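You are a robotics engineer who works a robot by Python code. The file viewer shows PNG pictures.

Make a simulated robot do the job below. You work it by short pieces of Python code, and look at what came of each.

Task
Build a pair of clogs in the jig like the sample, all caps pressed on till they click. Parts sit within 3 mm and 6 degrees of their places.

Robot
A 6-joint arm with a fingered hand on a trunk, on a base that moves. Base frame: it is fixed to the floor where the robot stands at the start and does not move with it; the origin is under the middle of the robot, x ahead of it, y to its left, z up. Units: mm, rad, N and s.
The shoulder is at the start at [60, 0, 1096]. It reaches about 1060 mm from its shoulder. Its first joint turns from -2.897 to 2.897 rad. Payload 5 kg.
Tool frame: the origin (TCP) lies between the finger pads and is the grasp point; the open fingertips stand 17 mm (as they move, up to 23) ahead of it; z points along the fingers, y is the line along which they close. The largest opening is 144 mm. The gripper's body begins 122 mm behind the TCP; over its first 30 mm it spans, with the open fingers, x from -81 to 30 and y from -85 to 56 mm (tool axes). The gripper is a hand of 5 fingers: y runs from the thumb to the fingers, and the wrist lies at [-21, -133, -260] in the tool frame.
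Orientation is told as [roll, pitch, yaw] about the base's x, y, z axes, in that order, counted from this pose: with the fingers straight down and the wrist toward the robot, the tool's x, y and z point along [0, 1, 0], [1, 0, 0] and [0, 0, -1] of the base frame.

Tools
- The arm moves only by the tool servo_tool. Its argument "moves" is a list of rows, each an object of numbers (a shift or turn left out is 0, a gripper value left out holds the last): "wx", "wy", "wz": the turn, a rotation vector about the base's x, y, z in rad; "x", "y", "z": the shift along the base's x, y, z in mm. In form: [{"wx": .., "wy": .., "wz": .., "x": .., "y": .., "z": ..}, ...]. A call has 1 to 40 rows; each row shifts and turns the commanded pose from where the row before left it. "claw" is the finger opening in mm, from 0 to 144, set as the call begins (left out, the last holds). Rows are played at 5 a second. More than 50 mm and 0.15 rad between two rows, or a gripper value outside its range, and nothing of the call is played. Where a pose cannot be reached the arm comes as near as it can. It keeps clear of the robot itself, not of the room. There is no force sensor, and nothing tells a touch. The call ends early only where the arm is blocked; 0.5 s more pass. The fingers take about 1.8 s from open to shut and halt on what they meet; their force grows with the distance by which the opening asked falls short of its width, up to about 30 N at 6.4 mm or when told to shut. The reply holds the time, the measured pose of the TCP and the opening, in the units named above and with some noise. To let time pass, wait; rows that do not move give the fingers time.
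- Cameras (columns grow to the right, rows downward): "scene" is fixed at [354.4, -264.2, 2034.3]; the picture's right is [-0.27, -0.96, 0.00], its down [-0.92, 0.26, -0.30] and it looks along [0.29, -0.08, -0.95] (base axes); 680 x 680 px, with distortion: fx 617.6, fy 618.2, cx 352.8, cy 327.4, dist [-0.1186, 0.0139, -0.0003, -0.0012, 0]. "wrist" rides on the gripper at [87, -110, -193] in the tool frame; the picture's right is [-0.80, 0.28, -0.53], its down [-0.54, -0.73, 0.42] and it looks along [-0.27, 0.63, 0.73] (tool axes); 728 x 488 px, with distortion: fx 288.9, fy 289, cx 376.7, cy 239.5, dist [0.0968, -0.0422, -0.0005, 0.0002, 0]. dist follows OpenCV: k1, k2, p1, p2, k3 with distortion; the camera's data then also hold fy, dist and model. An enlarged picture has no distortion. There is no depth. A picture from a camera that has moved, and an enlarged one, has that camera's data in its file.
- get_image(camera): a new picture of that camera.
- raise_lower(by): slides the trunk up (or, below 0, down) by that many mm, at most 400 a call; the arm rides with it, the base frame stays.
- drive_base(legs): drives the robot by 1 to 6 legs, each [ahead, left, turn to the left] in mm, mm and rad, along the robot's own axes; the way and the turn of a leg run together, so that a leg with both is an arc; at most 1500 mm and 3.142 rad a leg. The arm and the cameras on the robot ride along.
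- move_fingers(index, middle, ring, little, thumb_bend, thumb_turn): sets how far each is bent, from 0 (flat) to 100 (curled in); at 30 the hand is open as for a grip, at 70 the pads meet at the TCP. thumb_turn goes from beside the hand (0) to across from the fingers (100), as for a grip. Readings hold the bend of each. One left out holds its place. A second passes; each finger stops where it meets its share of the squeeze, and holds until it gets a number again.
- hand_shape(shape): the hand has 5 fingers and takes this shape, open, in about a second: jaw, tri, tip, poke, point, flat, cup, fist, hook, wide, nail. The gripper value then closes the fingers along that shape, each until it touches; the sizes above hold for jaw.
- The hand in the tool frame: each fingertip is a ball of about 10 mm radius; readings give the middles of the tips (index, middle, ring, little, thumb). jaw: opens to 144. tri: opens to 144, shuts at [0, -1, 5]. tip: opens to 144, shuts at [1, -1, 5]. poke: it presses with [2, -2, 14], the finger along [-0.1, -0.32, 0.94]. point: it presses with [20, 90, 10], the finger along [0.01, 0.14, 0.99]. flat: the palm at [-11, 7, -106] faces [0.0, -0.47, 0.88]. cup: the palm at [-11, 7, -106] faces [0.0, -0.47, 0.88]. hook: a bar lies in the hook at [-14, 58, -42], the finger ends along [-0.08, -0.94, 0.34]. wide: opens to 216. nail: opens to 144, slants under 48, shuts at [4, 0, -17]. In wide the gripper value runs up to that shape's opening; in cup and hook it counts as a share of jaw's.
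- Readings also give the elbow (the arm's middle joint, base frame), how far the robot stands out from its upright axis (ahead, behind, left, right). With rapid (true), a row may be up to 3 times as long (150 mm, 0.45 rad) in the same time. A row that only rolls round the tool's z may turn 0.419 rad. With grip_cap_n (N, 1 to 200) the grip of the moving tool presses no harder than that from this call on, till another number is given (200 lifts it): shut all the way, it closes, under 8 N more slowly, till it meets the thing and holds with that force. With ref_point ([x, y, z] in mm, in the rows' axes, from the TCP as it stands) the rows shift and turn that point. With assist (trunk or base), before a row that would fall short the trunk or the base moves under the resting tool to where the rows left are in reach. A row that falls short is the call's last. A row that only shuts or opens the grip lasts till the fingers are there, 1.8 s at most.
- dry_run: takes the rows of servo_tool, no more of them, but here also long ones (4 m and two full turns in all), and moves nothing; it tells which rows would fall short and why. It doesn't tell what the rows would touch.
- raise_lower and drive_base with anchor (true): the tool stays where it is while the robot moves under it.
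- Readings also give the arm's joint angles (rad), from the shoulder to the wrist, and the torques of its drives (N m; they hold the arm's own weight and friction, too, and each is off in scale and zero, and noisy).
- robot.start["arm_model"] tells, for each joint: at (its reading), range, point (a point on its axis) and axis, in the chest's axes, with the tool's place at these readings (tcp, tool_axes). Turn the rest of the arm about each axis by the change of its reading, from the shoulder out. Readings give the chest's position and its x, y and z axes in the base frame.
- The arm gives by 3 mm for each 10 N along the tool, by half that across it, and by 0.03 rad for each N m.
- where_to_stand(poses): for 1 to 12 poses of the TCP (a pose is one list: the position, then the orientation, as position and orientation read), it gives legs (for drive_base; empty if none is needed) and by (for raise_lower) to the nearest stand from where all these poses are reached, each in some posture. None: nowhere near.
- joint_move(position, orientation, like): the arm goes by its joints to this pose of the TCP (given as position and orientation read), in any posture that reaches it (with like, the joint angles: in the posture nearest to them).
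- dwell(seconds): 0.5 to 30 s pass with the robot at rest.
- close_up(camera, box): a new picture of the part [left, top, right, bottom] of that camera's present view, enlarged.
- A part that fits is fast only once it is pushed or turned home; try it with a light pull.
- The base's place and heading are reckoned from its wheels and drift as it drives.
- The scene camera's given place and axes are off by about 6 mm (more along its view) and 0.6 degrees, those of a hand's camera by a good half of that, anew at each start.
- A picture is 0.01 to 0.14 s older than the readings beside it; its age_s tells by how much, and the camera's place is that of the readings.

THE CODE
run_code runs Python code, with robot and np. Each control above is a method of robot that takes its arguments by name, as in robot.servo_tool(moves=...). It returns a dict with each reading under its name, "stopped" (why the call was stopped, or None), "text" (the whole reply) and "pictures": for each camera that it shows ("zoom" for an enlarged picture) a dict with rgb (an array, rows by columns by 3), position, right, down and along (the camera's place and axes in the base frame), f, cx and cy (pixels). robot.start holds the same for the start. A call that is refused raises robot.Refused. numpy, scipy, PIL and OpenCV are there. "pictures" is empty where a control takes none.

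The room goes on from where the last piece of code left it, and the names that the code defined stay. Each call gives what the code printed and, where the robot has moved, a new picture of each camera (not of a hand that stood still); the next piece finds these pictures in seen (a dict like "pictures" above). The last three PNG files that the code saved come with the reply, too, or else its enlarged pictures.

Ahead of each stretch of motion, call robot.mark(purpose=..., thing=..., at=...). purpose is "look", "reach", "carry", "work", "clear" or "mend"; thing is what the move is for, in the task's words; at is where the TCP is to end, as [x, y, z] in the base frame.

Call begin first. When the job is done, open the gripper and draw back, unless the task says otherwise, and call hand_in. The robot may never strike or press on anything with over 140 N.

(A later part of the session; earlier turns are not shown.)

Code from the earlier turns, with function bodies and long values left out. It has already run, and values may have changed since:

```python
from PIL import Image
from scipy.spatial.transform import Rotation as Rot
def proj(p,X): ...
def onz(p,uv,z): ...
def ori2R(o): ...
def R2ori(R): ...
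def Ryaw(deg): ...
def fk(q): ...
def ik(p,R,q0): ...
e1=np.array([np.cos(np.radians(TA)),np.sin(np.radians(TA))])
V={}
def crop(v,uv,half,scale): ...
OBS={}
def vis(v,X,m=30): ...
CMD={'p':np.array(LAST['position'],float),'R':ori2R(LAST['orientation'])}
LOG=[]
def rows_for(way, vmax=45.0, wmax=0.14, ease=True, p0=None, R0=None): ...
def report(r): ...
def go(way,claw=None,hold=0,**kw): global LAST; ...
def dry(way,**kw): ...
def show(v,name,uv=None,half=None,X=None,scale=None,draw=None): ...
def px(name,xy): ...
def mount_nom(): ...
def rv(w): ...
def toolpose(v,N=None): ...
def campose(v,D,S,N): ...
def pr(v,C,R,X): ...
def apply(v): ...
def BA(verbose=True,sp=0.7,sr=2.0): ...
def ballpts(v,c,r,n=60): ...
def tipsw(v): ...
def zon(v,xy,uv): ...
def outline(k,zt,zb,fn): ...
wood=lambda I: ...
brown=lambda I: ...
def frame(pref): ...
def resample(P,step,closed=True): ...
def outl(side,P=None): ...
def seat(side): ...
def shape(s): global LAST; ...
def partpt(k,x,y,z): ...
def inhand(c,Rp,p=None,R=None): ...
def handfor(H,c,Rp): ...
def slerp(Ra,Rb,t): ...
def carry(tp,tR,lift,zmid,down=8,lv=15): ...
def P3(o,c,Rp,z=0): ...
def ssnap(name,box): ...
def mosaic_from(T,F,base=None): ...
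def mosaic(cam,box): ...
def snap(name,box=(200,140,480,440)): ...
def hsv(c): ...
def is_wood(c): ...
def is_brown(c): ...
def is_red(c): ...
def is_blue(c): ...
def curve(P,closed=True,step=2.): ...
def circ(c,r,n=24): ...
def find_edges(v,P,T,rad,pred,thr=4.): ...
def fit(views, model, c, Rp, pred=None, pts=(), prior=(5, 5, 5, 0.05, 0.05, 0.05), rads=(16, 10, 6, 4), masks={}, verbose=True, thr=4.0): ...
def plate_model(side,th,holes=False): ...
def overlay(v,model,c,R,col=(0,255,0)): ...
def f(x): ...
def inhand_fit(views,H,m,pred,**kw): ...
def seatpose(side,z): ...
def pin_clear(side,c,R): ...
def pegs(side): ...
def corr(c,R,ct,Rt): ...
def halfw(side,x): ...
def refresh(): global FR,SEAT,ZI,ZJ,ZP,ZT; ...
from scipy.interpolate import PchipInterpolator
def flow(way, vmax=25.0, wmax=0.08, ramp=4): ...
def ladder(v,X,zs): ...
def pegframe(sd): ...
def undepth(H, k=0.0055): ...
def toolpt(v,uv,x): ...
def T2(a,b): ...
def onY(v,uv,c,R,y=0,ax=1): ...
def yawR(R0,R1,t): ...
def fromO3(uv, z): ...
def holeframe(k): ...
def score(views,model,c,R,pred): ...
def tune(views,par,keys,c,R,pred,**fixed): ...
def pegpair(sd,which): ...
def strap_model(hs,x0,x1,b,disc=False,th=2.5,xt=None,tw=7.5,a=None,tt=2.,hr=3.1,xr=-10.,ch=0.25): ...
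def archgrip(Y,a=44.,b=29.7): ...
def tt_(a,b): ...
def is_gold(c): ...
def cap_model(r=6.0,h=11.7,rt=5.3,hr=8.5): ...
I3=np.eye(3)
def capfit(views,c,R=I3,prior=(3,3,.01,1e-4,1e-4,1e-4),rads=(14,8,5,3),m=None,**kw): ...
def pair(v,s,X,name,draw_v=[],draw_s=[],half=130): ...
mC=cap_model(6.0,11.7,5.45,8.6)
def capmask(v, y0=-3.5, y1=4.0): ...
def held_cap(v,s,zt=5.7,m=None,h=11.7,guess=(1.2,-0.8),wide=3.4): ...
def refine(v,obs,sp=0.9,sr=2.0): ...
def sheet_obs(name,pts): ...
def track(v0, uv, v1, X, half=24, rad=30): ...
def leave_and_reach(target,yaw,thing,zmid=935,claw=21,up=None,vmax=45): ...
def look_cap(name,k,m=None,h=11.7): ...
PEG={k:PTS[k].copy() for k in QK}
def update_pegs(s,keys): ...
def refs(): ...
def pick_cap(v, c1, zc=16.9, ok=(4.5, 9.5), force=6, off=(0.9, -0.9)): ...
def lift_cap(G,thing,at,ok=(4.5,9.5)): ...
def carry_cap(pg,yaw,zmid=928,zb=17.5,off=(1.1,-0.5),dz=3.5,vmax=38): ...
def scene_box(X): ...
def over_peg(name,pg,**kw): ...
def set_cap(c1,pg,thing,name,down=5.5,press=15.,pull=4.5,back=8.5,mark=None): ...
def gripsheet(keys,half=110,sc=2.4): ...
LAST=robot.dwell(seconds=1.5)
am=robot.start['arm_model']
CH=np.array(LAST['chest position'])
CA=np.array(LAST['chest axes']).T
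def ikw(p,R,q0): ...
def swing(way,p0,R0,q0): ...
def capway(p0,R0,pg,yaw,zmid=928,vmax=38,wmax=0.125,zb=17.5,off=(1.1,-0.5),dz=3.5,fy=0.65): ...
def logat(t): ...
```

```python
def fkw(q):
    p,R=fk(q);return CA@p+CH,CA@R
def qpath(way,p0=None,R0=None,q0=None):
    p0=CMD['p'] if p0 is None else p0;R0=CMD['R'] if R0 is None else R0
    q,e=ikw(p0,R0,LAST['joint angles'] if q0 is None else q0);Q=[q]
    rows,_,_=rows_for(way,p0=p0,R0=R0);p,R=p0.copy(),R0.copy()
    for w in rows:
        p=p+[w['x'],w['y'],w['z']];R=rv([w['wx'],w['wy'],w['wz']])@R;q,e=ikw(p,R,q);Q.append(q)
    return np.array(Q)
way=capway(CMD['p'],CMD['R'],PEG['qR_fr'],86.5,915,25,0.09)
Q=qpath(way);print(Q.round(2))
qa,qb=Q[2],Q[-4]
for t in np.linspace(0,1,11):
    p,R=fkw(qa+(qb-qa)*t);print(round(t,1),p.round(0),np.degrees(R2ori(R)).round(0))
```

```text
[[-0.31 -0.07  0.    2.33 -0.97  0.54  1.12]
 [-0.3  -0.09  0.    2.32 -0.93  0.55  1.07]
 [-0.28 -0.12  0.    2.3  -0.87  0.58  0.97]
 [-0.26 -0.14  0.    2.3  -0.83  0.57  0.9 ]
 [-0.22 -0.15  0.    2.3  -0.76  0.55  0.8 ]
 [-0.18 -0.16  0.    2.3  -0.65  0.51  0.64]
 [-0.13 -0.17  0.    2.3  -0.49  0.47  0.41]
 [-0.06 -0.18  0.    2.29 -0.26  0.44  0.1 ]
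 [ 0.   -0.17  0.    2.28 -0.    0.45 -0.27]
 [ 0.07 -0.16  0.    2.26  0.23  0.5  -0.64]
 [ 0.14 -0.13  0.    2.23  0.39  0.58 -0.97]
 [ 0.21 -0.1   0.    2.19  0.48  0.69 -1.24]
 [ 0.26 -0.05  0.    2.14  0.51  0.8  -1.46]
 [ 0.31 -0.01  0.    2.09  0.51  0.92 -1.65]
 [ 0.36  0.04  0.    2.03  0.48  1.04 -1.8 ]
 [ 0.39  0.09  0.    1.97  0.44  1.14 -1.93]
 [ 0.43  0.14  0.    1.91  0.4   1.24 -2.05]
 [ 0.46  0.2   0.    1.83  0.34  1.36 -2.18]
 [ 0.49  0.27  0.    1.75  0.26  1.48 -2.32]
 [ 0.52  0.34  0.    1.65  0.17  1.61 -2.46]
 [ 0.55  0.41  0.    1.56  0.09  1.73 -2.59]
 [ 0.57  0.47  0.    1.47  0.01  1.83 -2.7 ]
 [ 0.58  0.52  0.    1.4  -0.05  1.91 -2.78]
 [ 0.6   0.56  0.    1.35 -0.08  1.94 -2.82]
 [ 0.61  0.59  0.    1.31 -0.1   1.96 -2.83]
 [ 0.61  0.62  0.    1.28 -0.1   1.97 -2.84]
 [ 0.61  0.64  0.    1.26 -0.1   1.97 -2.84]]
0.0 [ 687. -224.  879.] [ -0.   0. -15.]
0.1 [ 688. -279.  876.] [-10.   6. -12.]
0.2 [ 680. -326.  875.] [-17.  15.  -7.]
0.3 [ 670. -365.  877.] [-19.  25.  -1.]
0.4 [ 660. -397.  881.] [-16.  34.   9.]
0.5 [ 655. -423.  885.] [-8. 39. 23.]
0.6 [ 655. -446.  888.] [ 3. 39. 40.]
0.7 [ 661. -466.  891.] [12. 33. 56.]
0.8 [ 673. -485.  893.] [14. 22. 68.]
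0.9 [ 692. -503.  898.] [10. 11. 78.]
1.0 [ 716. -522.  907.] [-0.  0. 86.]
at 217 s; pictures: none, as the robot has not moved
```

```python
def jflow(way,n=None,dq=0.12,vmax=35.,ramp=2,lean=(0,0),p0=None,R0=None,q0=None,wmax=0.12):
    # smooth way through the points, timed so that no joint turns faster than dq a row
    p0=CMD['p'] if p0 is None else p0;R0=CMD['R'] if R0 is None else R0
    ps=np.array([p0]+[np.array(w[0],float) for w in way]);Rs=[R0]
    for w in way: Rs.append(Rs[-1] if w[1] is None else w[1])
    eul=np.unwrap(np.array([R2ori(R) for R in Rs]),axis=0);vm=np.array([w[2] if len(w)>2 else vmax for w in way])
    L=np.maximum(np.linalg.norm(np.diff(ps,axis=0),axis=1)/vm,np.linalg.norm(np.diff(eul,axis=0),axis=1)/wmax)
    s=np.r_[0,np.cumsum(np.maximum(L,1e-3))];f=PchipInterpolator(s,np.c_[ps,eul])
    def pose(u):
        x=f(u);w=np.sin(np.pi*u/s[-1])**2
        return x[:3],rv(np.radians([lean[0],lean[1],0])*w)@ori2R(x[3:])
    U=np.linspace(0,s[-1],45);q=LAST['joint angles'] if q0 is None else q0;Q=[];PR=[pose(u) for u in U]
    for p,R in PR: q,e=ikw(p,R,q);Q.append(q)
    Q=np.array(Q);dp=np.array([np.linalg.norm(b[0]-a[0]) for a,b in zip(PR[:-1],PR[1:])]);dw=np.array([Rot.from_matrix(b[1]@a[1].T).magnitude() for a,b in zip(PR[:-1],PR[1:])])
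    vv=vm[np.clip(np.searchsorted(s,(U[1:]+U[:-1])/2)-1,0,len(vm)-1)]
    c=((np.abs(np.diff(Q,axis=0)).max(1)/dq)**4+(dp/vv)**4+(dw/wmax)**4)**0.25;c=np.convolve(np.r_[c[0],c[0],c,c[-1],c[-1]],np.ones(5)/5,'valid');T=np.r_[0,np.cumsum(c)]
    n=n or int(np.ceil(T[-1]+ramp*0.6))
    w=np.minimum(1,np.minimum(np.arange(1,n+1),np.arange(n,0,-1))/(ramp+0.0));t=np.cumsum(w)/w.sum()*T[-1]
    out=[(*pose(u),1e3) for u in np.interp(t,T,U)];out[-1]=(ps[-1],Rs[-1],1e3)
    return out
def capknots(pg,yaw,zmid=928,zb=17.5,off=(1.1,-0.5),dz=3.5,fy=0.65,side=0,p0=None,R0=None):
    p0=CMD['p'] if p0 is None else p0;R0=CMD['R'] if R0 is None else R0
    tR=Ryaw(yaw) if np.isscalar(yaw) else yaw;tp=pg+[0,0,dz+zb+0.4]-tR@[off[0],off[1],0]+[0,-0.4,0]
    d=tp-p0;d[2]=0;L=np.linalg.norm(d);d/=L;heel=-np.r_[e1,0]
    a=p0+d*12+[0,0,28];b=p0+d*L*0.5+side*np.r_[e1,0];b[2]=zmid;c=tp-d*22+heel*10;c[2]=max(tp[2]+14,zmid-12)
    return [(a,None,18),(b,yawR(R0,tR,fy)),(c,tR),(tp,tR,12)]
for fy in (0.35,0.5,0.65):
    for lean in [(0,0),(0,15),(-10,10),(10,10),(0,-15)]:
        way=jflow(capknots(PEG['qR_fr'],86.5,918,fy=fy),n=32,lean=lean)
        print(fy,lean,swing(way,CMD['p'],CMD['R'],LAST['joint angles']))
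```

```text
0.35 (0, 0) (32, array([  6.,  71., -78.]), np.float64(0.16))
0.35 (0, 15) (32, array([ 34.,  61., -75.]), np.float64(0.15))
0.35 (-10, 10) (32, array([ 21.,  60., -62.]), np.float64(0.15))
0.35 (10, 10) (32, array([  21.,   76., -107.]), np.float64(0.16))
0.35 (0, -15) (33, array([-21.,  24., -86.]), np.float64(0.21))
0.5 (0, 0) (32, array([ 16.,  70., -75.]), np.float64(0.16))
0.5 (0, 15) (32, array([ 48.,  60., -72.]), np.float64(0.15))
0.5 (-10, 10) (32, array([ 32.,  60., -58.]), np.float64(0.15))
0.5 (10, 10) (32, array([  35.,   77., -104.]), np.float64(0.15))
0.5 (0, -15) (32, array([-11., -14., -71.]), np.float64(0.21))
0.65 (0, 0) (32, array([ 29.,  70., -72.]), np.float64(0.15))
0.65 (0, 15) (32, array([ 62.,  59., -70.]), np.float64(0.14))
0.65 (-10, 10) (32, array([ 44.,  59., -56.]), np.float64(0.14))
0.65 (10, 10) (32, array([  52.,   78., -101.]), np.float64(0.15))
0.65 (0, -15) (32, array([  4., -46., -56.]), np.float64(0.22))
at 217 s; pictures: none, as the robot has not moved
```

```python
pg=PEG['qR_fr']
way=jflow(capknots(pg,86.5,918,fy=0.5),n=35,lean=(-12,5))
print(swing(way,CMD['p'],CMD['R'],LAST['joint angles']),dry(way))
r=go(way);print(r['fingertips'],r['joint angles'])
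assert r['opening']>1.5
v,s,c1=over_peg('j5',pg)
gripsheet(['k5c','j5'],half=100,sc=2.7)
```

```text
(35, array([ 19.,  61., -53.]), np.float64(0.13)) every row is in reach
fingertips at the last pose, as now bent (base frame): [[728.0, -532.0, 888.0], [740.0, -548.0, 974.0], [763.0, -553.0, 985.0], [779.0, -555.0, 992.0], [727.0, -559.0, 889.0]]
t 224.5 cmd [ 728.2 -544.6  893.8] meas-cmd [0.3 0.4 0.3] [-2.  0. -5.] open 3.8 stop None tq [-2.09, -33.7, 0.33, -8.44, 2.55, 1.39, 0.18]
[[2.1, 11.7, 6.3], [-12.4, -3.4, -80.1], [-36.7, -6.3, -91.2], [-52.8, -8.1, -98.1], [-0.1, -15.0, 5.7]] [0.613, 0.627, 0.0, 1.272, -0.096, 1.958, -2.833]
fit [ 727.4  -546.44  875.97] rpy [0. 0. 0.] n [23] inl 0.48 sd [0.18 0.38 0.01] [0.01 0.01 0.01]
cap - peg [ 0.28 -1.76  3.6 ]
at 225 s; pictures: scene, wrist, cmp2.png, cmp.png
```

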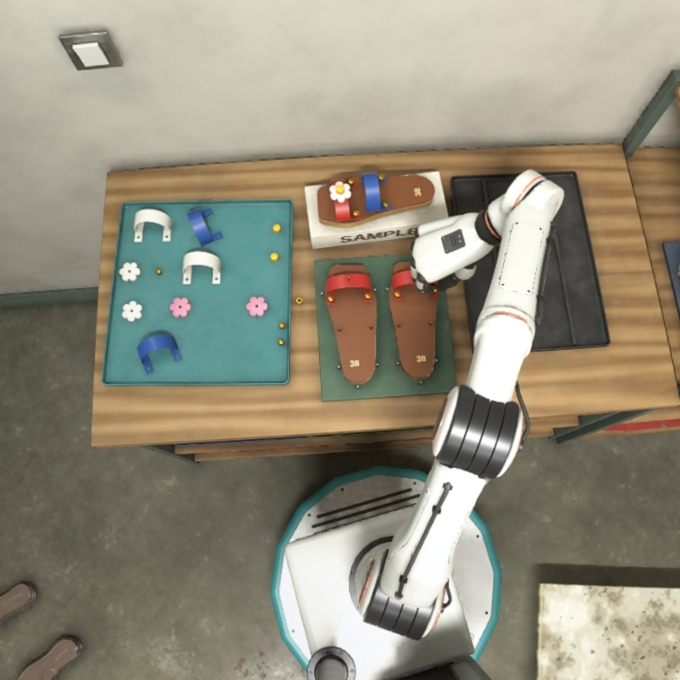

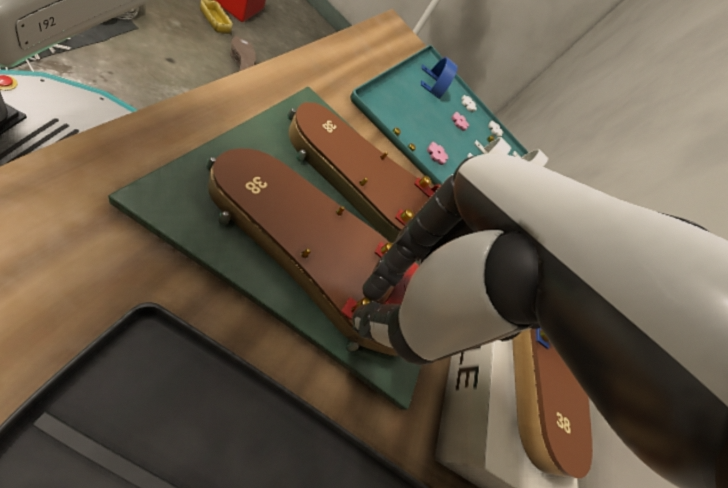

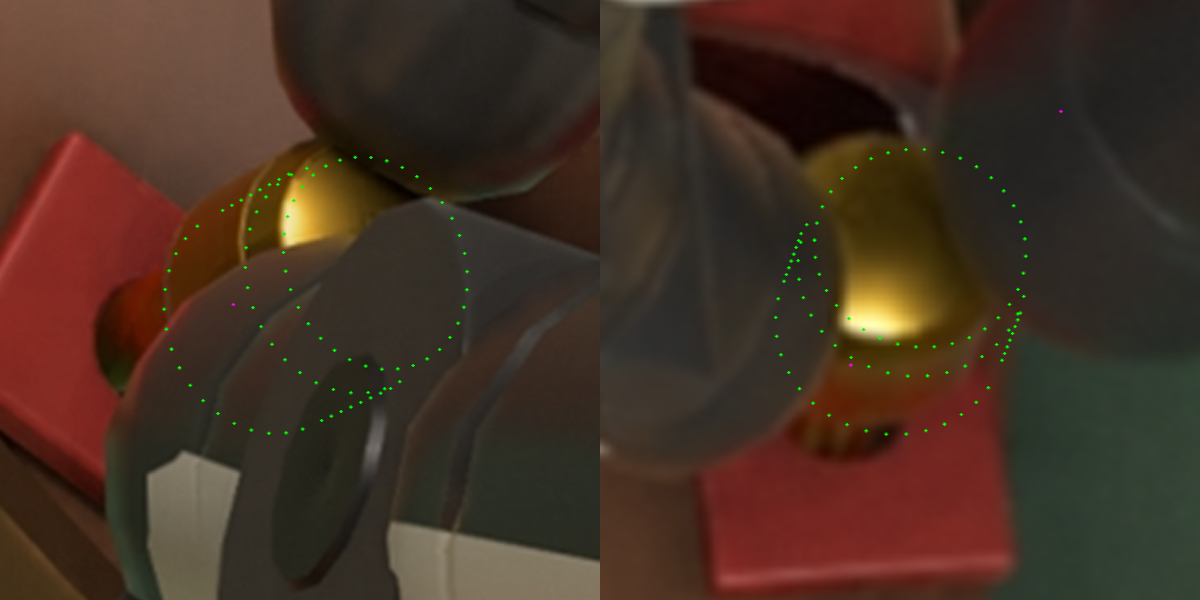

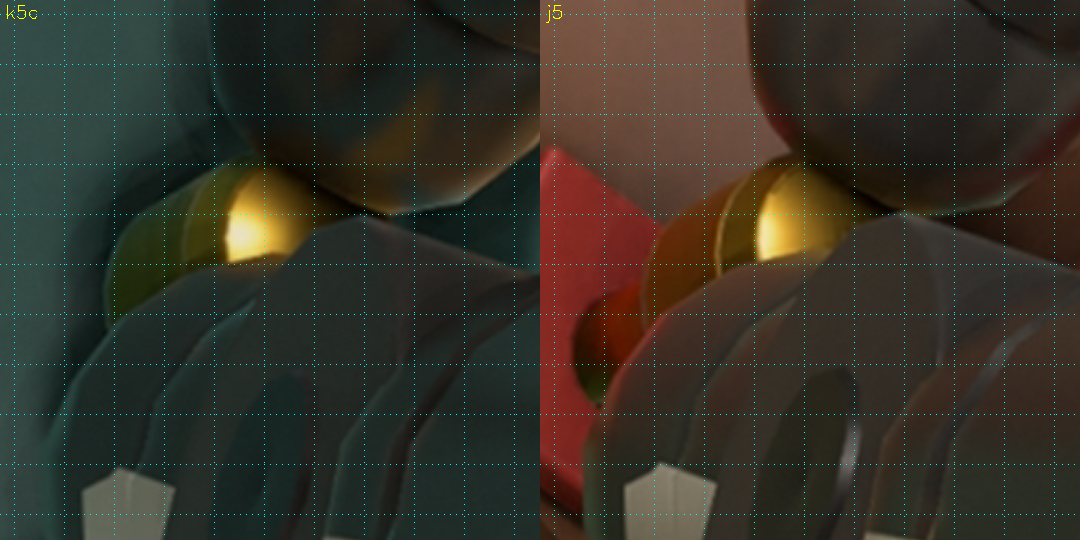

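```python
c0=c1+[1.1,1.35,0];ty=CMD['R'][:,1]
mk={s['name']:lambda P,e:(np.abs(P@ty-0.6)<2.8)|((P[:,2]<1)&(P@ty>-2)&(P@ty<3))}
c1,_=capfit([s],c0,masks=mk,rads=(6,4,4),prior=(1,1,.01,1e-4,1e-4,1e-4))
print('cap-peg',c1-pg,'in tool',CMD['R'].T@(c1-CMD['p']))
pair(v,s,c1+[0,0,4],'cmp2',half=110,draw_v=[refs(),overlay(v,mC,c1,I3),(circ(pg-[0,0,8],2.2)[0],(255,0,255))],draw_s=[refs(),overlay(s,mC,c1,I3),(circ(pg-[0,0,8],2.2)[0],(255,0,255))])
```

```text
fit [ 728.58 -544.63  875.97] rpy [-0. -0.  0.] n [18] inl 1.0 sd [0.12 0.32 0.01] [0.01 0.01 0.01]
cap-peg [1.47 0.04 3.6 ] in tool [-0.34  0.03 17.8 ]
at 225 s; pictures: cmp2.png
```

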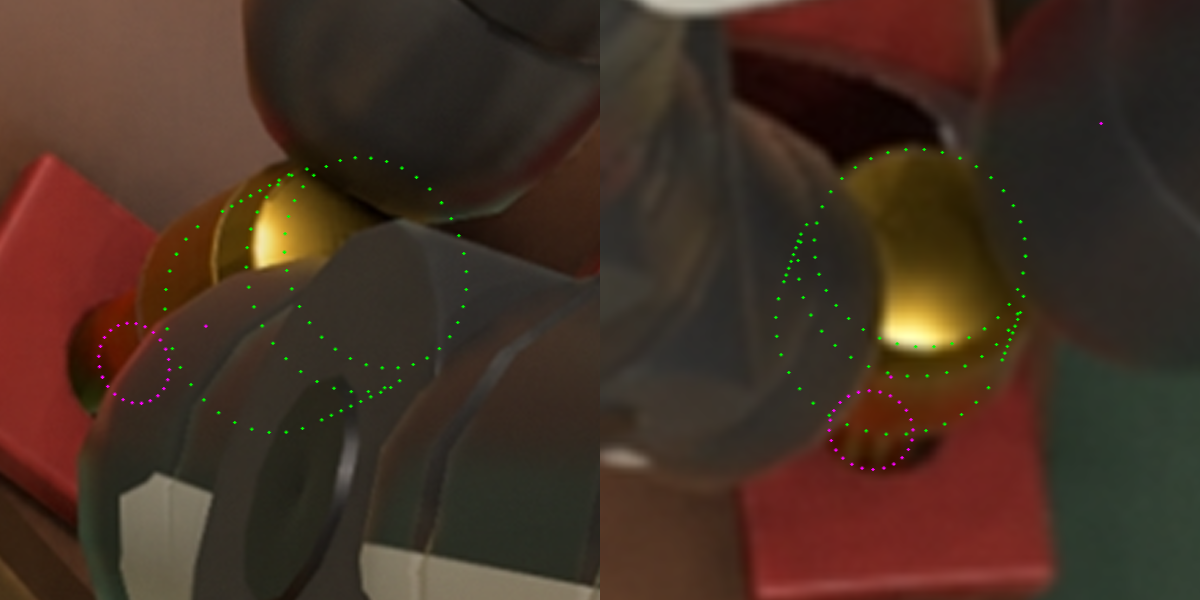

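```python
c1=pg+[1.25,-0.25,3.6]
tp=set_cap(c1,pg,'gold cap on the right clog, front right','j6')
```

```text
t 226.1 cmd [ 727.  -544.4  884.7] meas-cmd [0.2 0.8 2.6] [-2. -4. -9.] open 2.5 stop None tq [-1.4, -30.88, 0.35, -6.1, 2.08, 0.99, 0.05]
Traceback (most recent call last):
  File "code109", line 2, in <module>
    tp=set_cap(c1,pg,'gold cap on the right clog, front right','j6')
  File "code85", line 5, in set_cap
    assert not r['stopped'] and LOG[-1][3][2]<2.6,'the cap met something'
           ^^^^^^^^^^^^^^^^^^^^^^^^^^^^^^^^^^^^^^
AssertionError: the cap met something
at 226 s; pictures: scene, wrist
```

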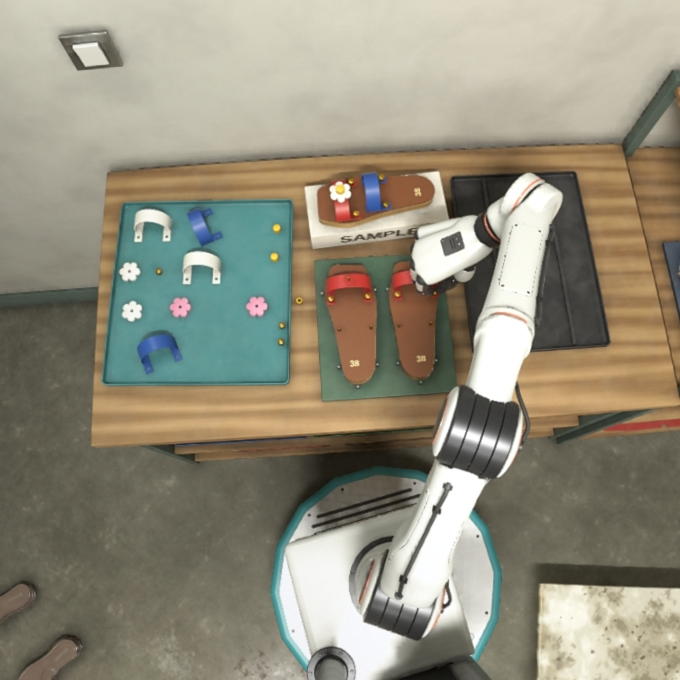

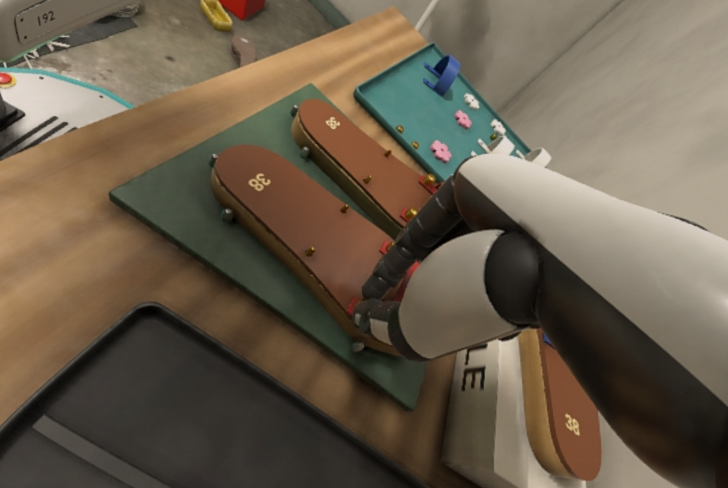

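```python
print(LAST['fingertips'],LAST['bend'])
v2=snap('j6x',(310,255,430,335));s2=ssnap('Sj6x',scene_box(pg))
cc=pg+[0,0,-5.5]
pair(v2,s2,pg+[0,0,4],'cmp2',half=130,draw_v=[refs(),overlay(v2,mC,cc,I3)],draw_s=[refs(),overlay(s2,mC,cc,I3)])
Image.fromarray(s2['rgb']).save('cmp.png')
```

```text
[[1.8, 9.8, 5.9], [-12.3, -4.4, -80.3], [-36.7, -6.3, -91.2], [-52.8, -8.1, -98.1], [0.8, -11.8, 3.9]] [69.0, 100.0, 100.0, 100.0, 69.0, 100.0]
at 226 s; pictures: cmp2.png, cmp.png
```

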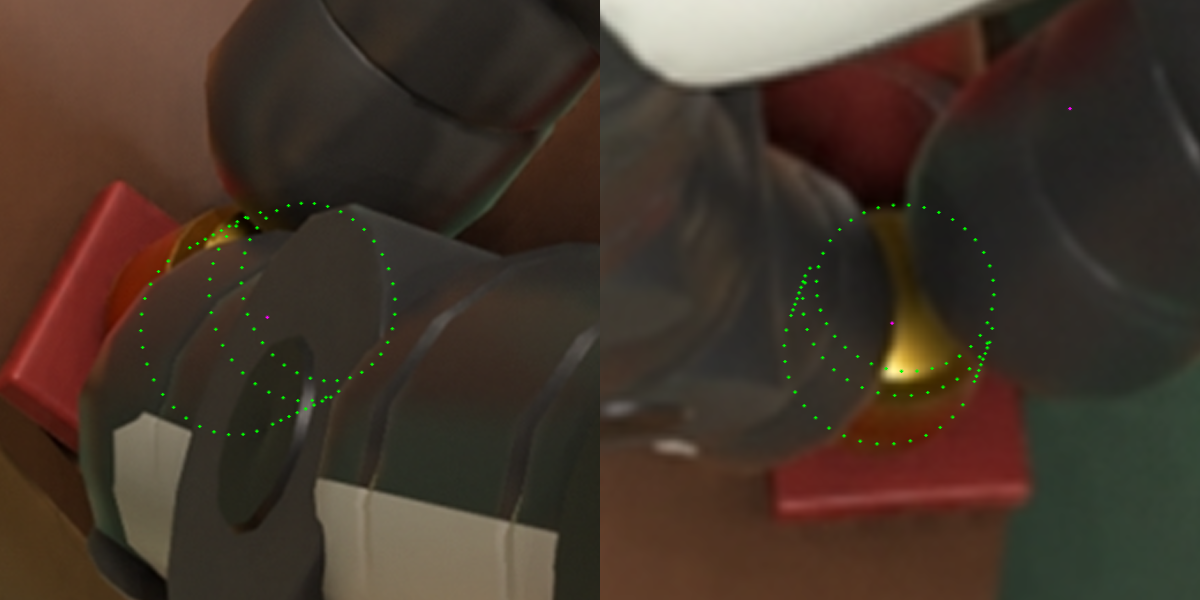

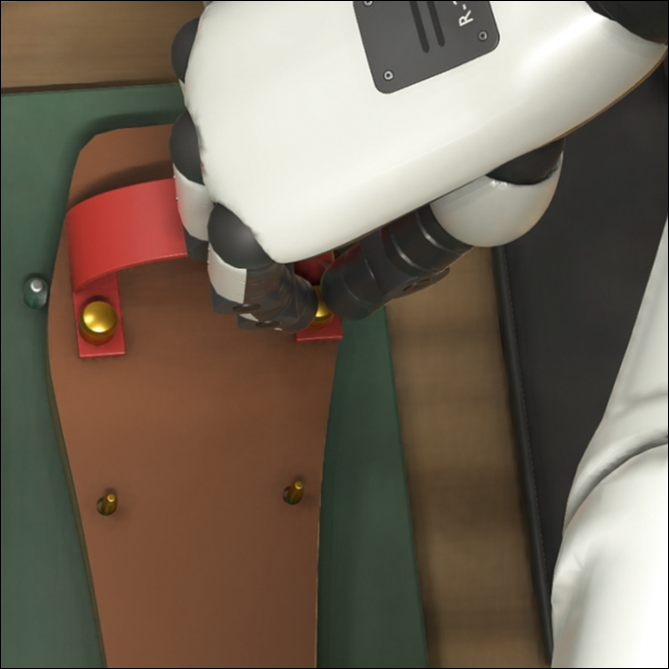

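```python
for k in ['qR_rl','qR_rr']:
    u,sc=track(V['S7'],OBS[('S7',k)],s2,PEG[k],6,7);print(k,(onz(s2,u,PEG[k][2])-PEG[k]).round(2),round(sc,2))
a=show(V['Sj5'],None,X=pg+[10,35,0],half=190,scale=1.6,draw=[refs()]);b=show(s2,None,X=pg+[10,35,0],half=190,scale=1.6,draw=[refs()])
Image.fromarray(np.hstack([a,b])).save('cmp.png')
for l in LOG:
    if 166<l[0]<175 or l[0]>224: print(l[0],l[1].round(1),l[3].round(1),(l[4]*1000).round(0),l[6])
```

```text
qR_rl [-0.02  0.06  0.  ] 0.6
qR_rr [-0.04  0.02 -0.  ] 0.58
167.3 [ 755.1 -413.3  893.9] [ 0.7  0.2 -0.2] [ 0.  3. -7.] [-1.77, -32.52, 0.1, -8.72, 3.01, 1.23, 0.07]
168.7 [ 755.  -414.5  884.8] [ 0.4  1.2 -0.9] [-2.  3. -4.] [-1.25, -31.87, -0.71, -8.52, 2.87, 1.33, 0.03]
170.6 [ 755.  -414.5  875.3] [0.6 1.  5.1] [-1.  0. -6.] [-2.41, -25.46, 0.13, -5.81, 1.65, 0.38, -0.18]
171.5 [ 755.  -414.5  881.8] [1.5 1.  0.4] [-2.  2. -6.] [-2.31, -30.46, -0.13, -7.99, 2.79, 1.0, 0.01]
172.6 [ 755.  -414.5  885.8] [-0.   0.3  0.2] [-2.  2. -6.] [-1.94, -30.22, -0.31, -8.06, 2.66, 1.11, 0.09]
174.1 [ 755.  -414.5  885.8] [ 0.2  0.8 -2.1] [-2.  1. -6.] [-1.64, -32.66, -0.34, -9.01, 2.87, 1.19, 0.04]
224.5 [ 728.2 -544.6  893.8] [0.3 0.4 0.3] [-2.  0. -5.] [-2.09, -33.7, 0.33, -8.44, 2.55, 1.39, 0.18]
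226.1 [ 727.  -544.4  884.7] [0.2 0.8 2.6] [-2. -4. -9.] [-1.4, -30.88, 0.35, -6.1, 2.08, 0.99, 0.05]
at 226 s; pictures: cmp.png
```

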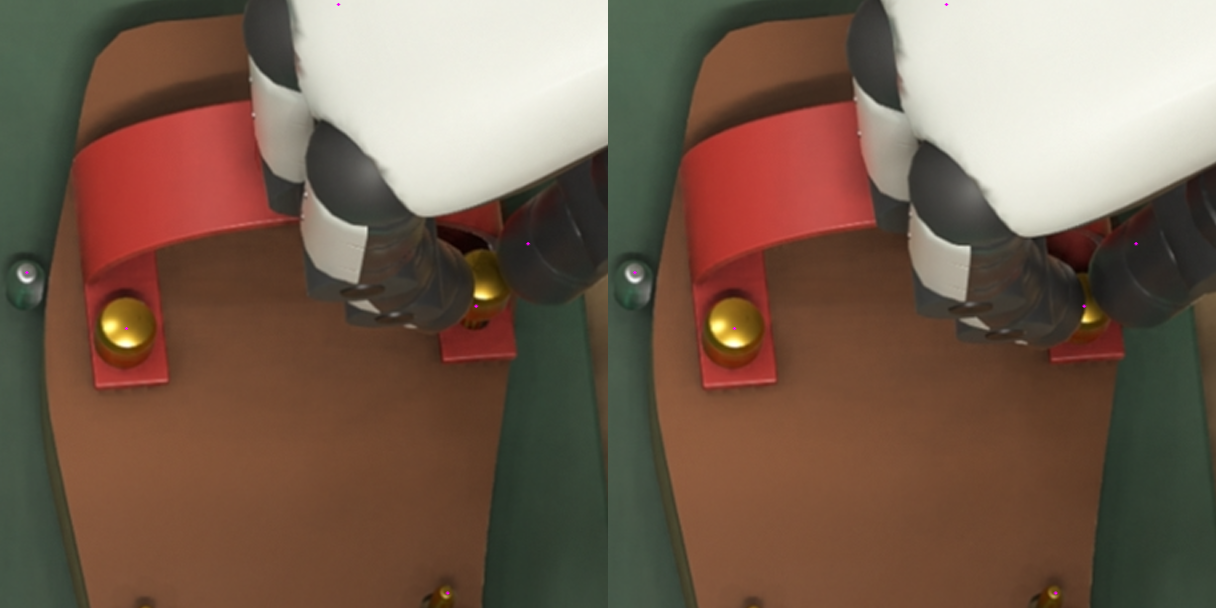

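```python
tp=CMD['p']+[0,0,5.5]
robot.mark(purpose='work',thing='gold cap on the right clog, front right',at=(tp-[0,0,8.5]).tolist())
r=go([(tp+[-0.6,0,-8.5],None,1.0)],grip_cap_n=28,hold=2);print(r['fingertips'])
va=snap('j6a',(310,260,430,340));sa=ssnap('Sj6a',scene_box(pg))
cc=pg+[0,0,-8.6]
pair(va,sa,pg+[0,0,4],'cmp2',half=130,draw_v=[refs(),overlay(va,mC,cc,I3)],draw_s=[refs(),overlay(sa,mC,cc,I3)])
```

```text
t 227.3 cmd [ 726.4 -544.4  881.7] meas-cmd [0.9 0.8 4.4] [-0. -4. -9.] open 3.9 stop None tq [-1.72, -29.73, 0.46, -7.45, 1.99, 0.9, -0.05]
[[1.8, 9.8, 5.9], [-11.8, -5.1, -73.3], [-35.7, -8.8, -83.6], [-52.6, -11.0, -91.8], [-0.5, -11.6, 3.2]]
at 227 s; pictures: scene, wrist, cmp2.png
```

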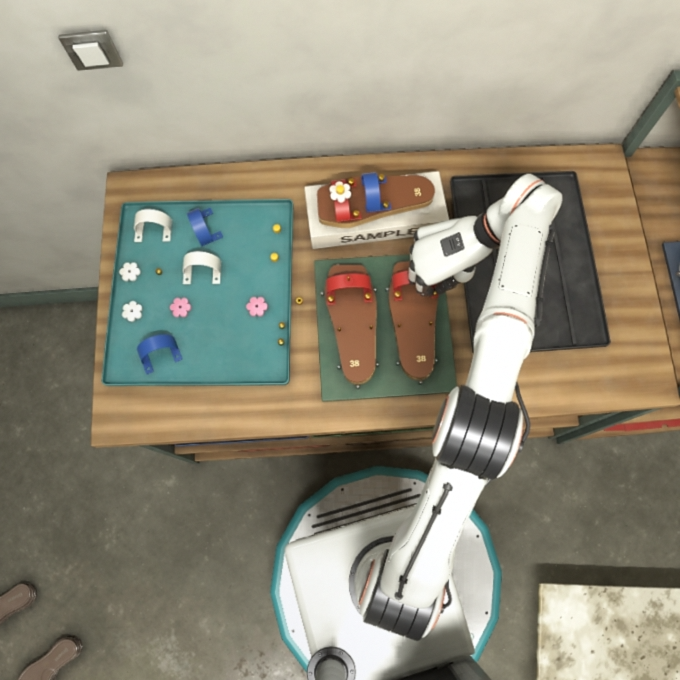

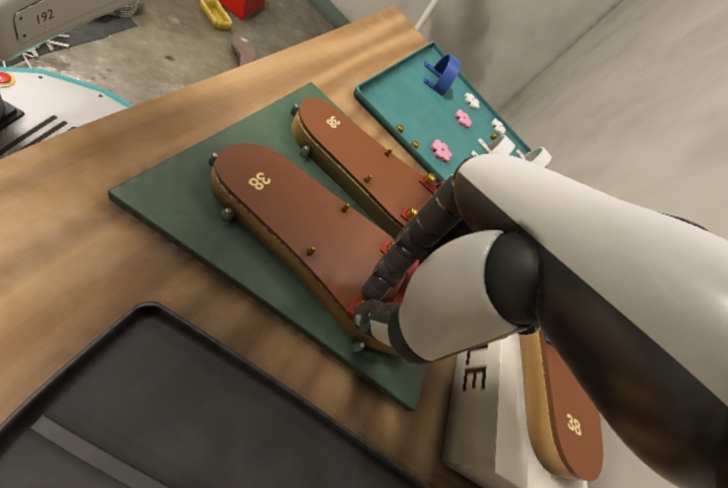

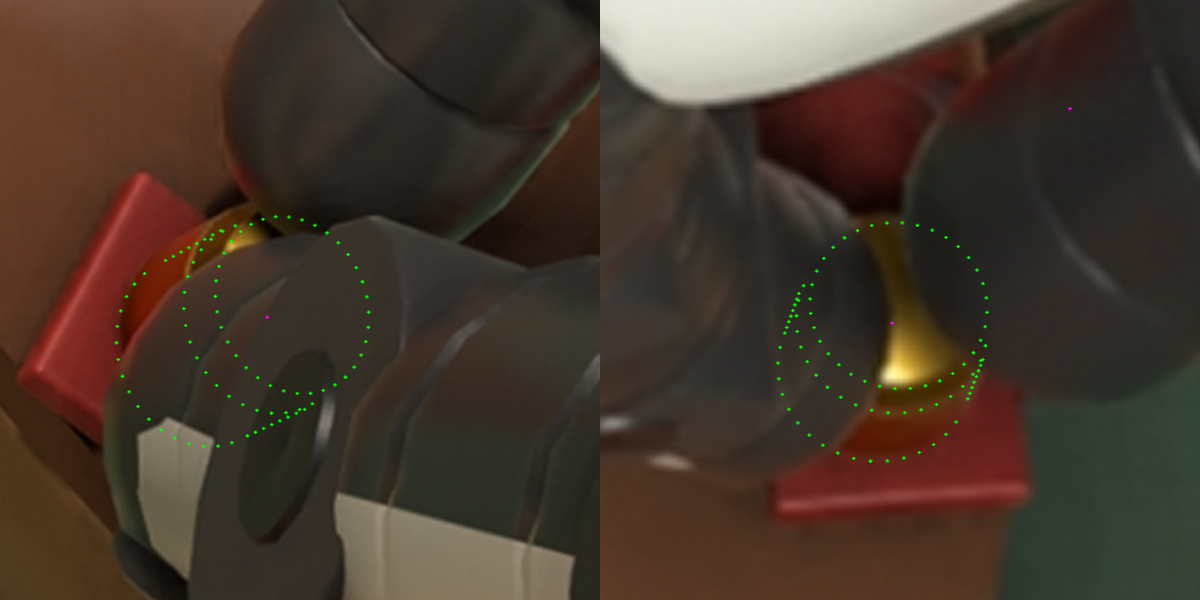

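```python
tp=tp+[-0.6,0,0]
r=go([(tp+[0,0,-8.5],None),(tp+[0,0,-9.5],None,0.5)],claw=13,grip_cap_n=28);print(r['fingertips'])
r=go([(tp+[0,0,-9.5],None)]*2+[(tp+[0,0,-15.3],None,1.5)],claw=0,grip_cap_n=28,hold=1);print(r['fingertips'])
def pull_test(tp,pg,name,back=8.5,pull=4.5,mark=None):
    va=snap(name+'a',(310,260,430,340))
    go([(tp+[0,0,-back],None,3.3)],grip_cap_n=6)
    r=go([(tp+[0,0,-pull],None,1.4)]);print(r['fingertips'])
    vb=snap(name+'b',(310,260,430,340))
    X=pg+[0,0,-7.5]-10*np.r_[e1,0] if mark is None else mark
    ua=proj(va,X)[0];ub,sc=track(va,ua,vb,X,45,25);print('tracked',sc)
    d=proj(va,pg)[0]-ua
    a=crop(va,ua+d,110,2.5);b=crop(vb,ub+d,110,2.5)
    for im in (a,b):
        for x in range(25,550,50): im[::6,x]=(0,255,255)
    Image.fromarray(np.hstack([a,b])).save('cmp.png')
pull_test(tp,pg,'j7')
```

```text
t 229.0 cmd [ 726.4 -544.4  880.7] meas-cmd [ 0.2  1.7 -0.9] [-3.  2. -5.] open 13.8 stop None tq [-1.66, -34.46, -0.07, -8.12, 2.87, 1.45, 0.09]
[[1.2, 16.2, 5.8], [-13.1, -5.2, -69.8], [-35.8, -9.9, -80.4], [-51.4, -11.0, -90.8], [0.2, -17.0, 4.2]]
t 231.1 cmd [ 726.4 -544.4  874.9] meas-cmd [-7.1  0.5  8. ] [ -4.   7. -11.] open 5.6 stop None tq [-11.67, -23.69, 0.16, -8.51, 6.66, -1.54, -1.72]
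[[3.4, 2.2, 1.6], [-12.5, -3.6, -83.6], [-35.6, -7.4, -93.1], [-52.1, -7.0, -100.0], [-4.7, -7.2, 1.1]]
t 232.2 cmd [ 726.4 -544.4  881.7] meas-cmd [-7.3 -2.4  2.9] [-7. 12. -8.] open 4.1 stop None tq [-11.81, -31.39, 0.11, -11.06, 8.41, 0.16, -1.36]
t 233.2 cmd [ 726.4 -544.4  885.7] meas-cmd [-6.6 -1.2  0.6] [-4. 11. -9.] open 2.7 stop None tq [-10.05, -34.29, 0.29, -11.68, 8.07, 0.49, -1.18]
[[3.8, 1.8, 2.5], [-10.9, -4.4, -80.1], [-36.3, -7.2, -89.7], [-53.0, -9.2, -98.2], [-4.2, -8.7, 3.2]]
tracked 0.7008728981018066
at 233 s; pictures: scene, wrist, cmp.png
```

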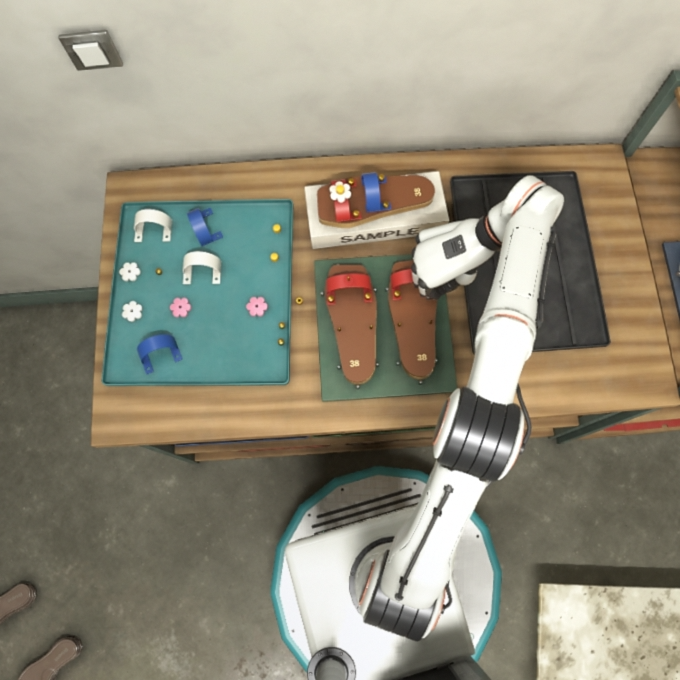

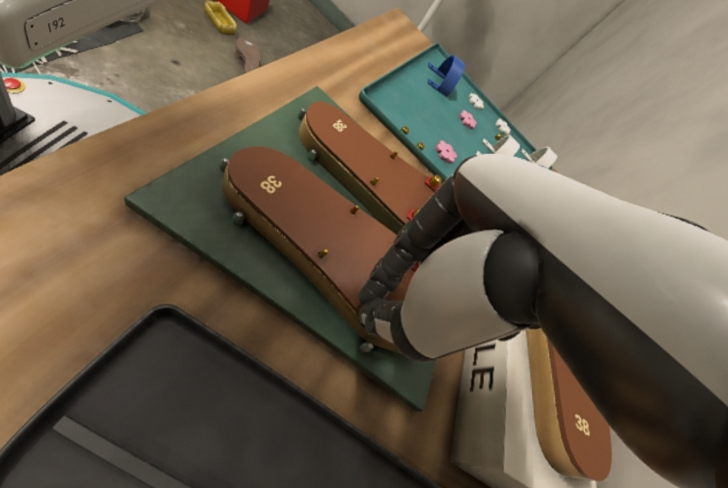

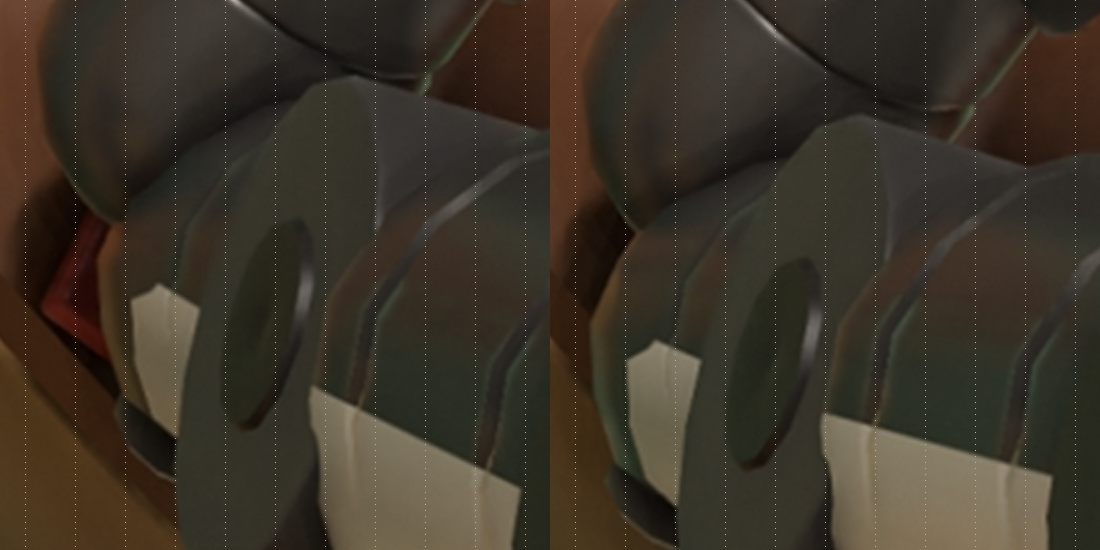

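```python
s3=ssnap('Sj7',scene_box(pg+[-40,20,0]))
for k in ['qR_rl','qR_rr']:
    u,sc=track(V['S7'],OBS[('S7',k)],s3,PEG[k],6,12);print(k,(onz(s3,u,PEG[k][2])-PEG[k]).round(2),round(sc,2))
show(s3,'cmp',X=pg+[-25,30,0],half=260,scale=1.8,draw=[refs()])
print(LAST['text'])
```

```text
qR_rl [ 1.64 -4.07  0.  ] 0.62
qR_rr [ 2.89 -0.91  0.  ] 0.6
time_s: 233.2
position: [719.8, -545.6, 886.3]
orientation: [0.011, 0.005, 1.501]
opening: 2.7
shape: tip
bend: [72.0, 99.0, 100.0, 100.0, 71.0, 100.0]
fingertips: [[3.8, 1.8, 2.5], [-10.9, -4.4, -80.1], [-36.3, -7.2, -89.7], [-53.0, -9.2, -98.2], [-4.2, -8.7, 3.2]]
joint angles: [0.616, 0.621, 0.0, 1.302, -0.098, 1.939, -2.831]
joint torques: [-10.05, -34.29, 0.29, -11.68, 8.07, 0.49, -1.18]
elbow: [408.5, -449.8, 1250.4]
joints allow a turn about the tool's z of: [1.745, -0.175]
trunk travel left (down, up): [-395.0, 195.0]
robot x, y, heading: [151.7, -312.0, 0.005]
stands out: [657.0, 319.0, 319.0, 436.0]
chest position: [153.4, -313.4, 985.8]
chest axes: [[1.0, 0.0068, 0.0003], [-0.0068, 1.0, 0.0007], [-0.0002, -0.0007, 1.0]]
at 233 s; pictures: cmp.png
```

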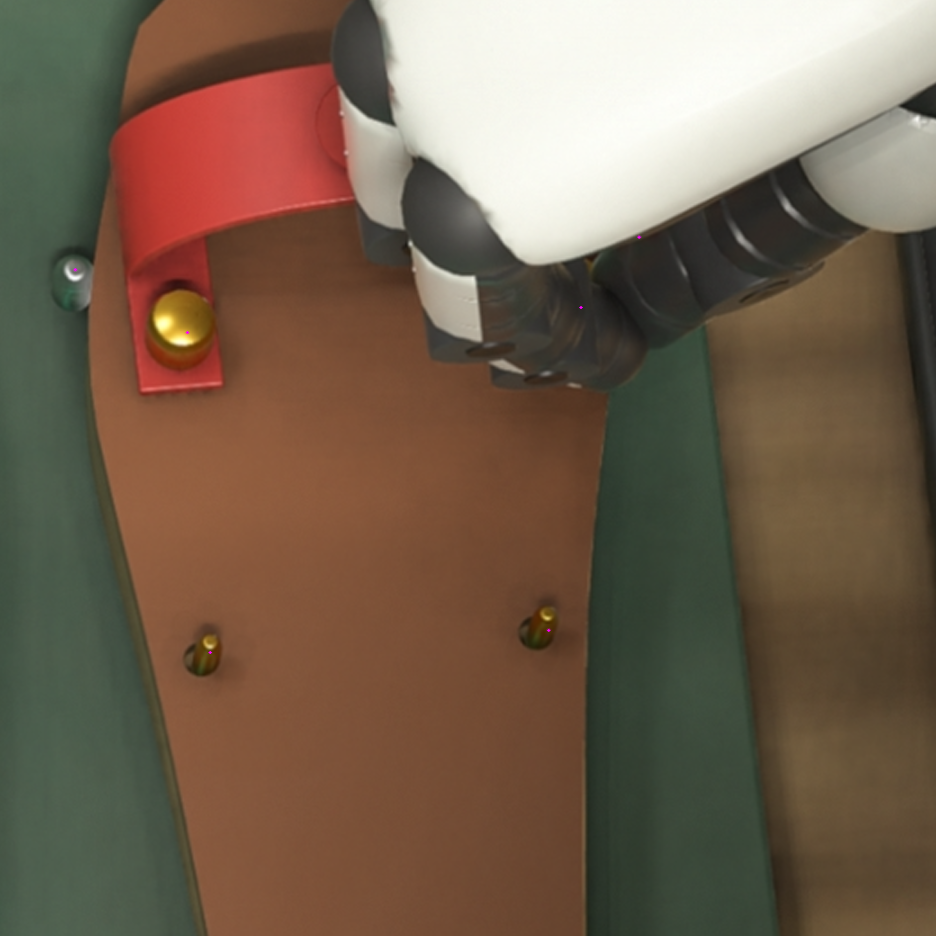

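```python
robot.mark(purpose='mend',thing='gold cap on the right clog, front right',at=(CMD['p']+[-9,0,2]).tolist())
r=go([(CMD['p']+[-9,0,0.5],None,3)])
r=go([(CMD['p']+[0,0,1.5],None)],claw=17,hold=2);print(r['fingertips'])
v2=snap('j8',(310,255,430,335));s3=ssnap('Sj8',(315,240,465,400))
for k in ['qR_rl','qR_rr']:
    u,sc=track(V['S7'],OBS[('S7',k)],s3,PEG[k],6,9);print(k,(onz(s3,u,PEG[k][2])-PEG[k]).round(2),round(sc,2))
show(s3,'cmp',X=pg+[-50,40,0],half=430,scale=1.15,draw=[refs()])
cc=pg+[0,0,-8.6]
pair(v2,s3,pg+[0,0,4],'cmp2',half=130,draw_v=[refs(),overlay(v2,mC,cc,I3)],draw_s=[refs(),overlay(s3,mC,cc,I3)])
```

```text
t 234.5 cmd [ 717.4 -544.4  886.2] meas-cmd [ 0.5  0.3 -1. ] [-3. -2. -6.] open 0.0 stop None tq [-0.16, -32.82, 0.58, -8.22, 2.72, 1.47, 0.05]
t 235.6 cmd [ 717.4 -544.4  887.7] meas-cmd [1.1 0.7 0.7] [-3. -2. -6.] open 14.8 stop None tq [-1.21, -34.27, 0.3, -8.24, 2.77, 1.27, 0.08]
[[0.7, 17.9, 6.7], [-12.3, -5.5, -66.4], [-34.9, -9.7, -77.7], [-51.3, -11.9, -88.3], [-0.1, -20.5, 5.2]]
qR_rl [ 0.26 -0.05  0.  ] 0.61
qR_rr [ 1.27 -0.24  0.  ] 0.58
at 236 s; pictures: scene, wrist, cmp.png, cmp2.png
```

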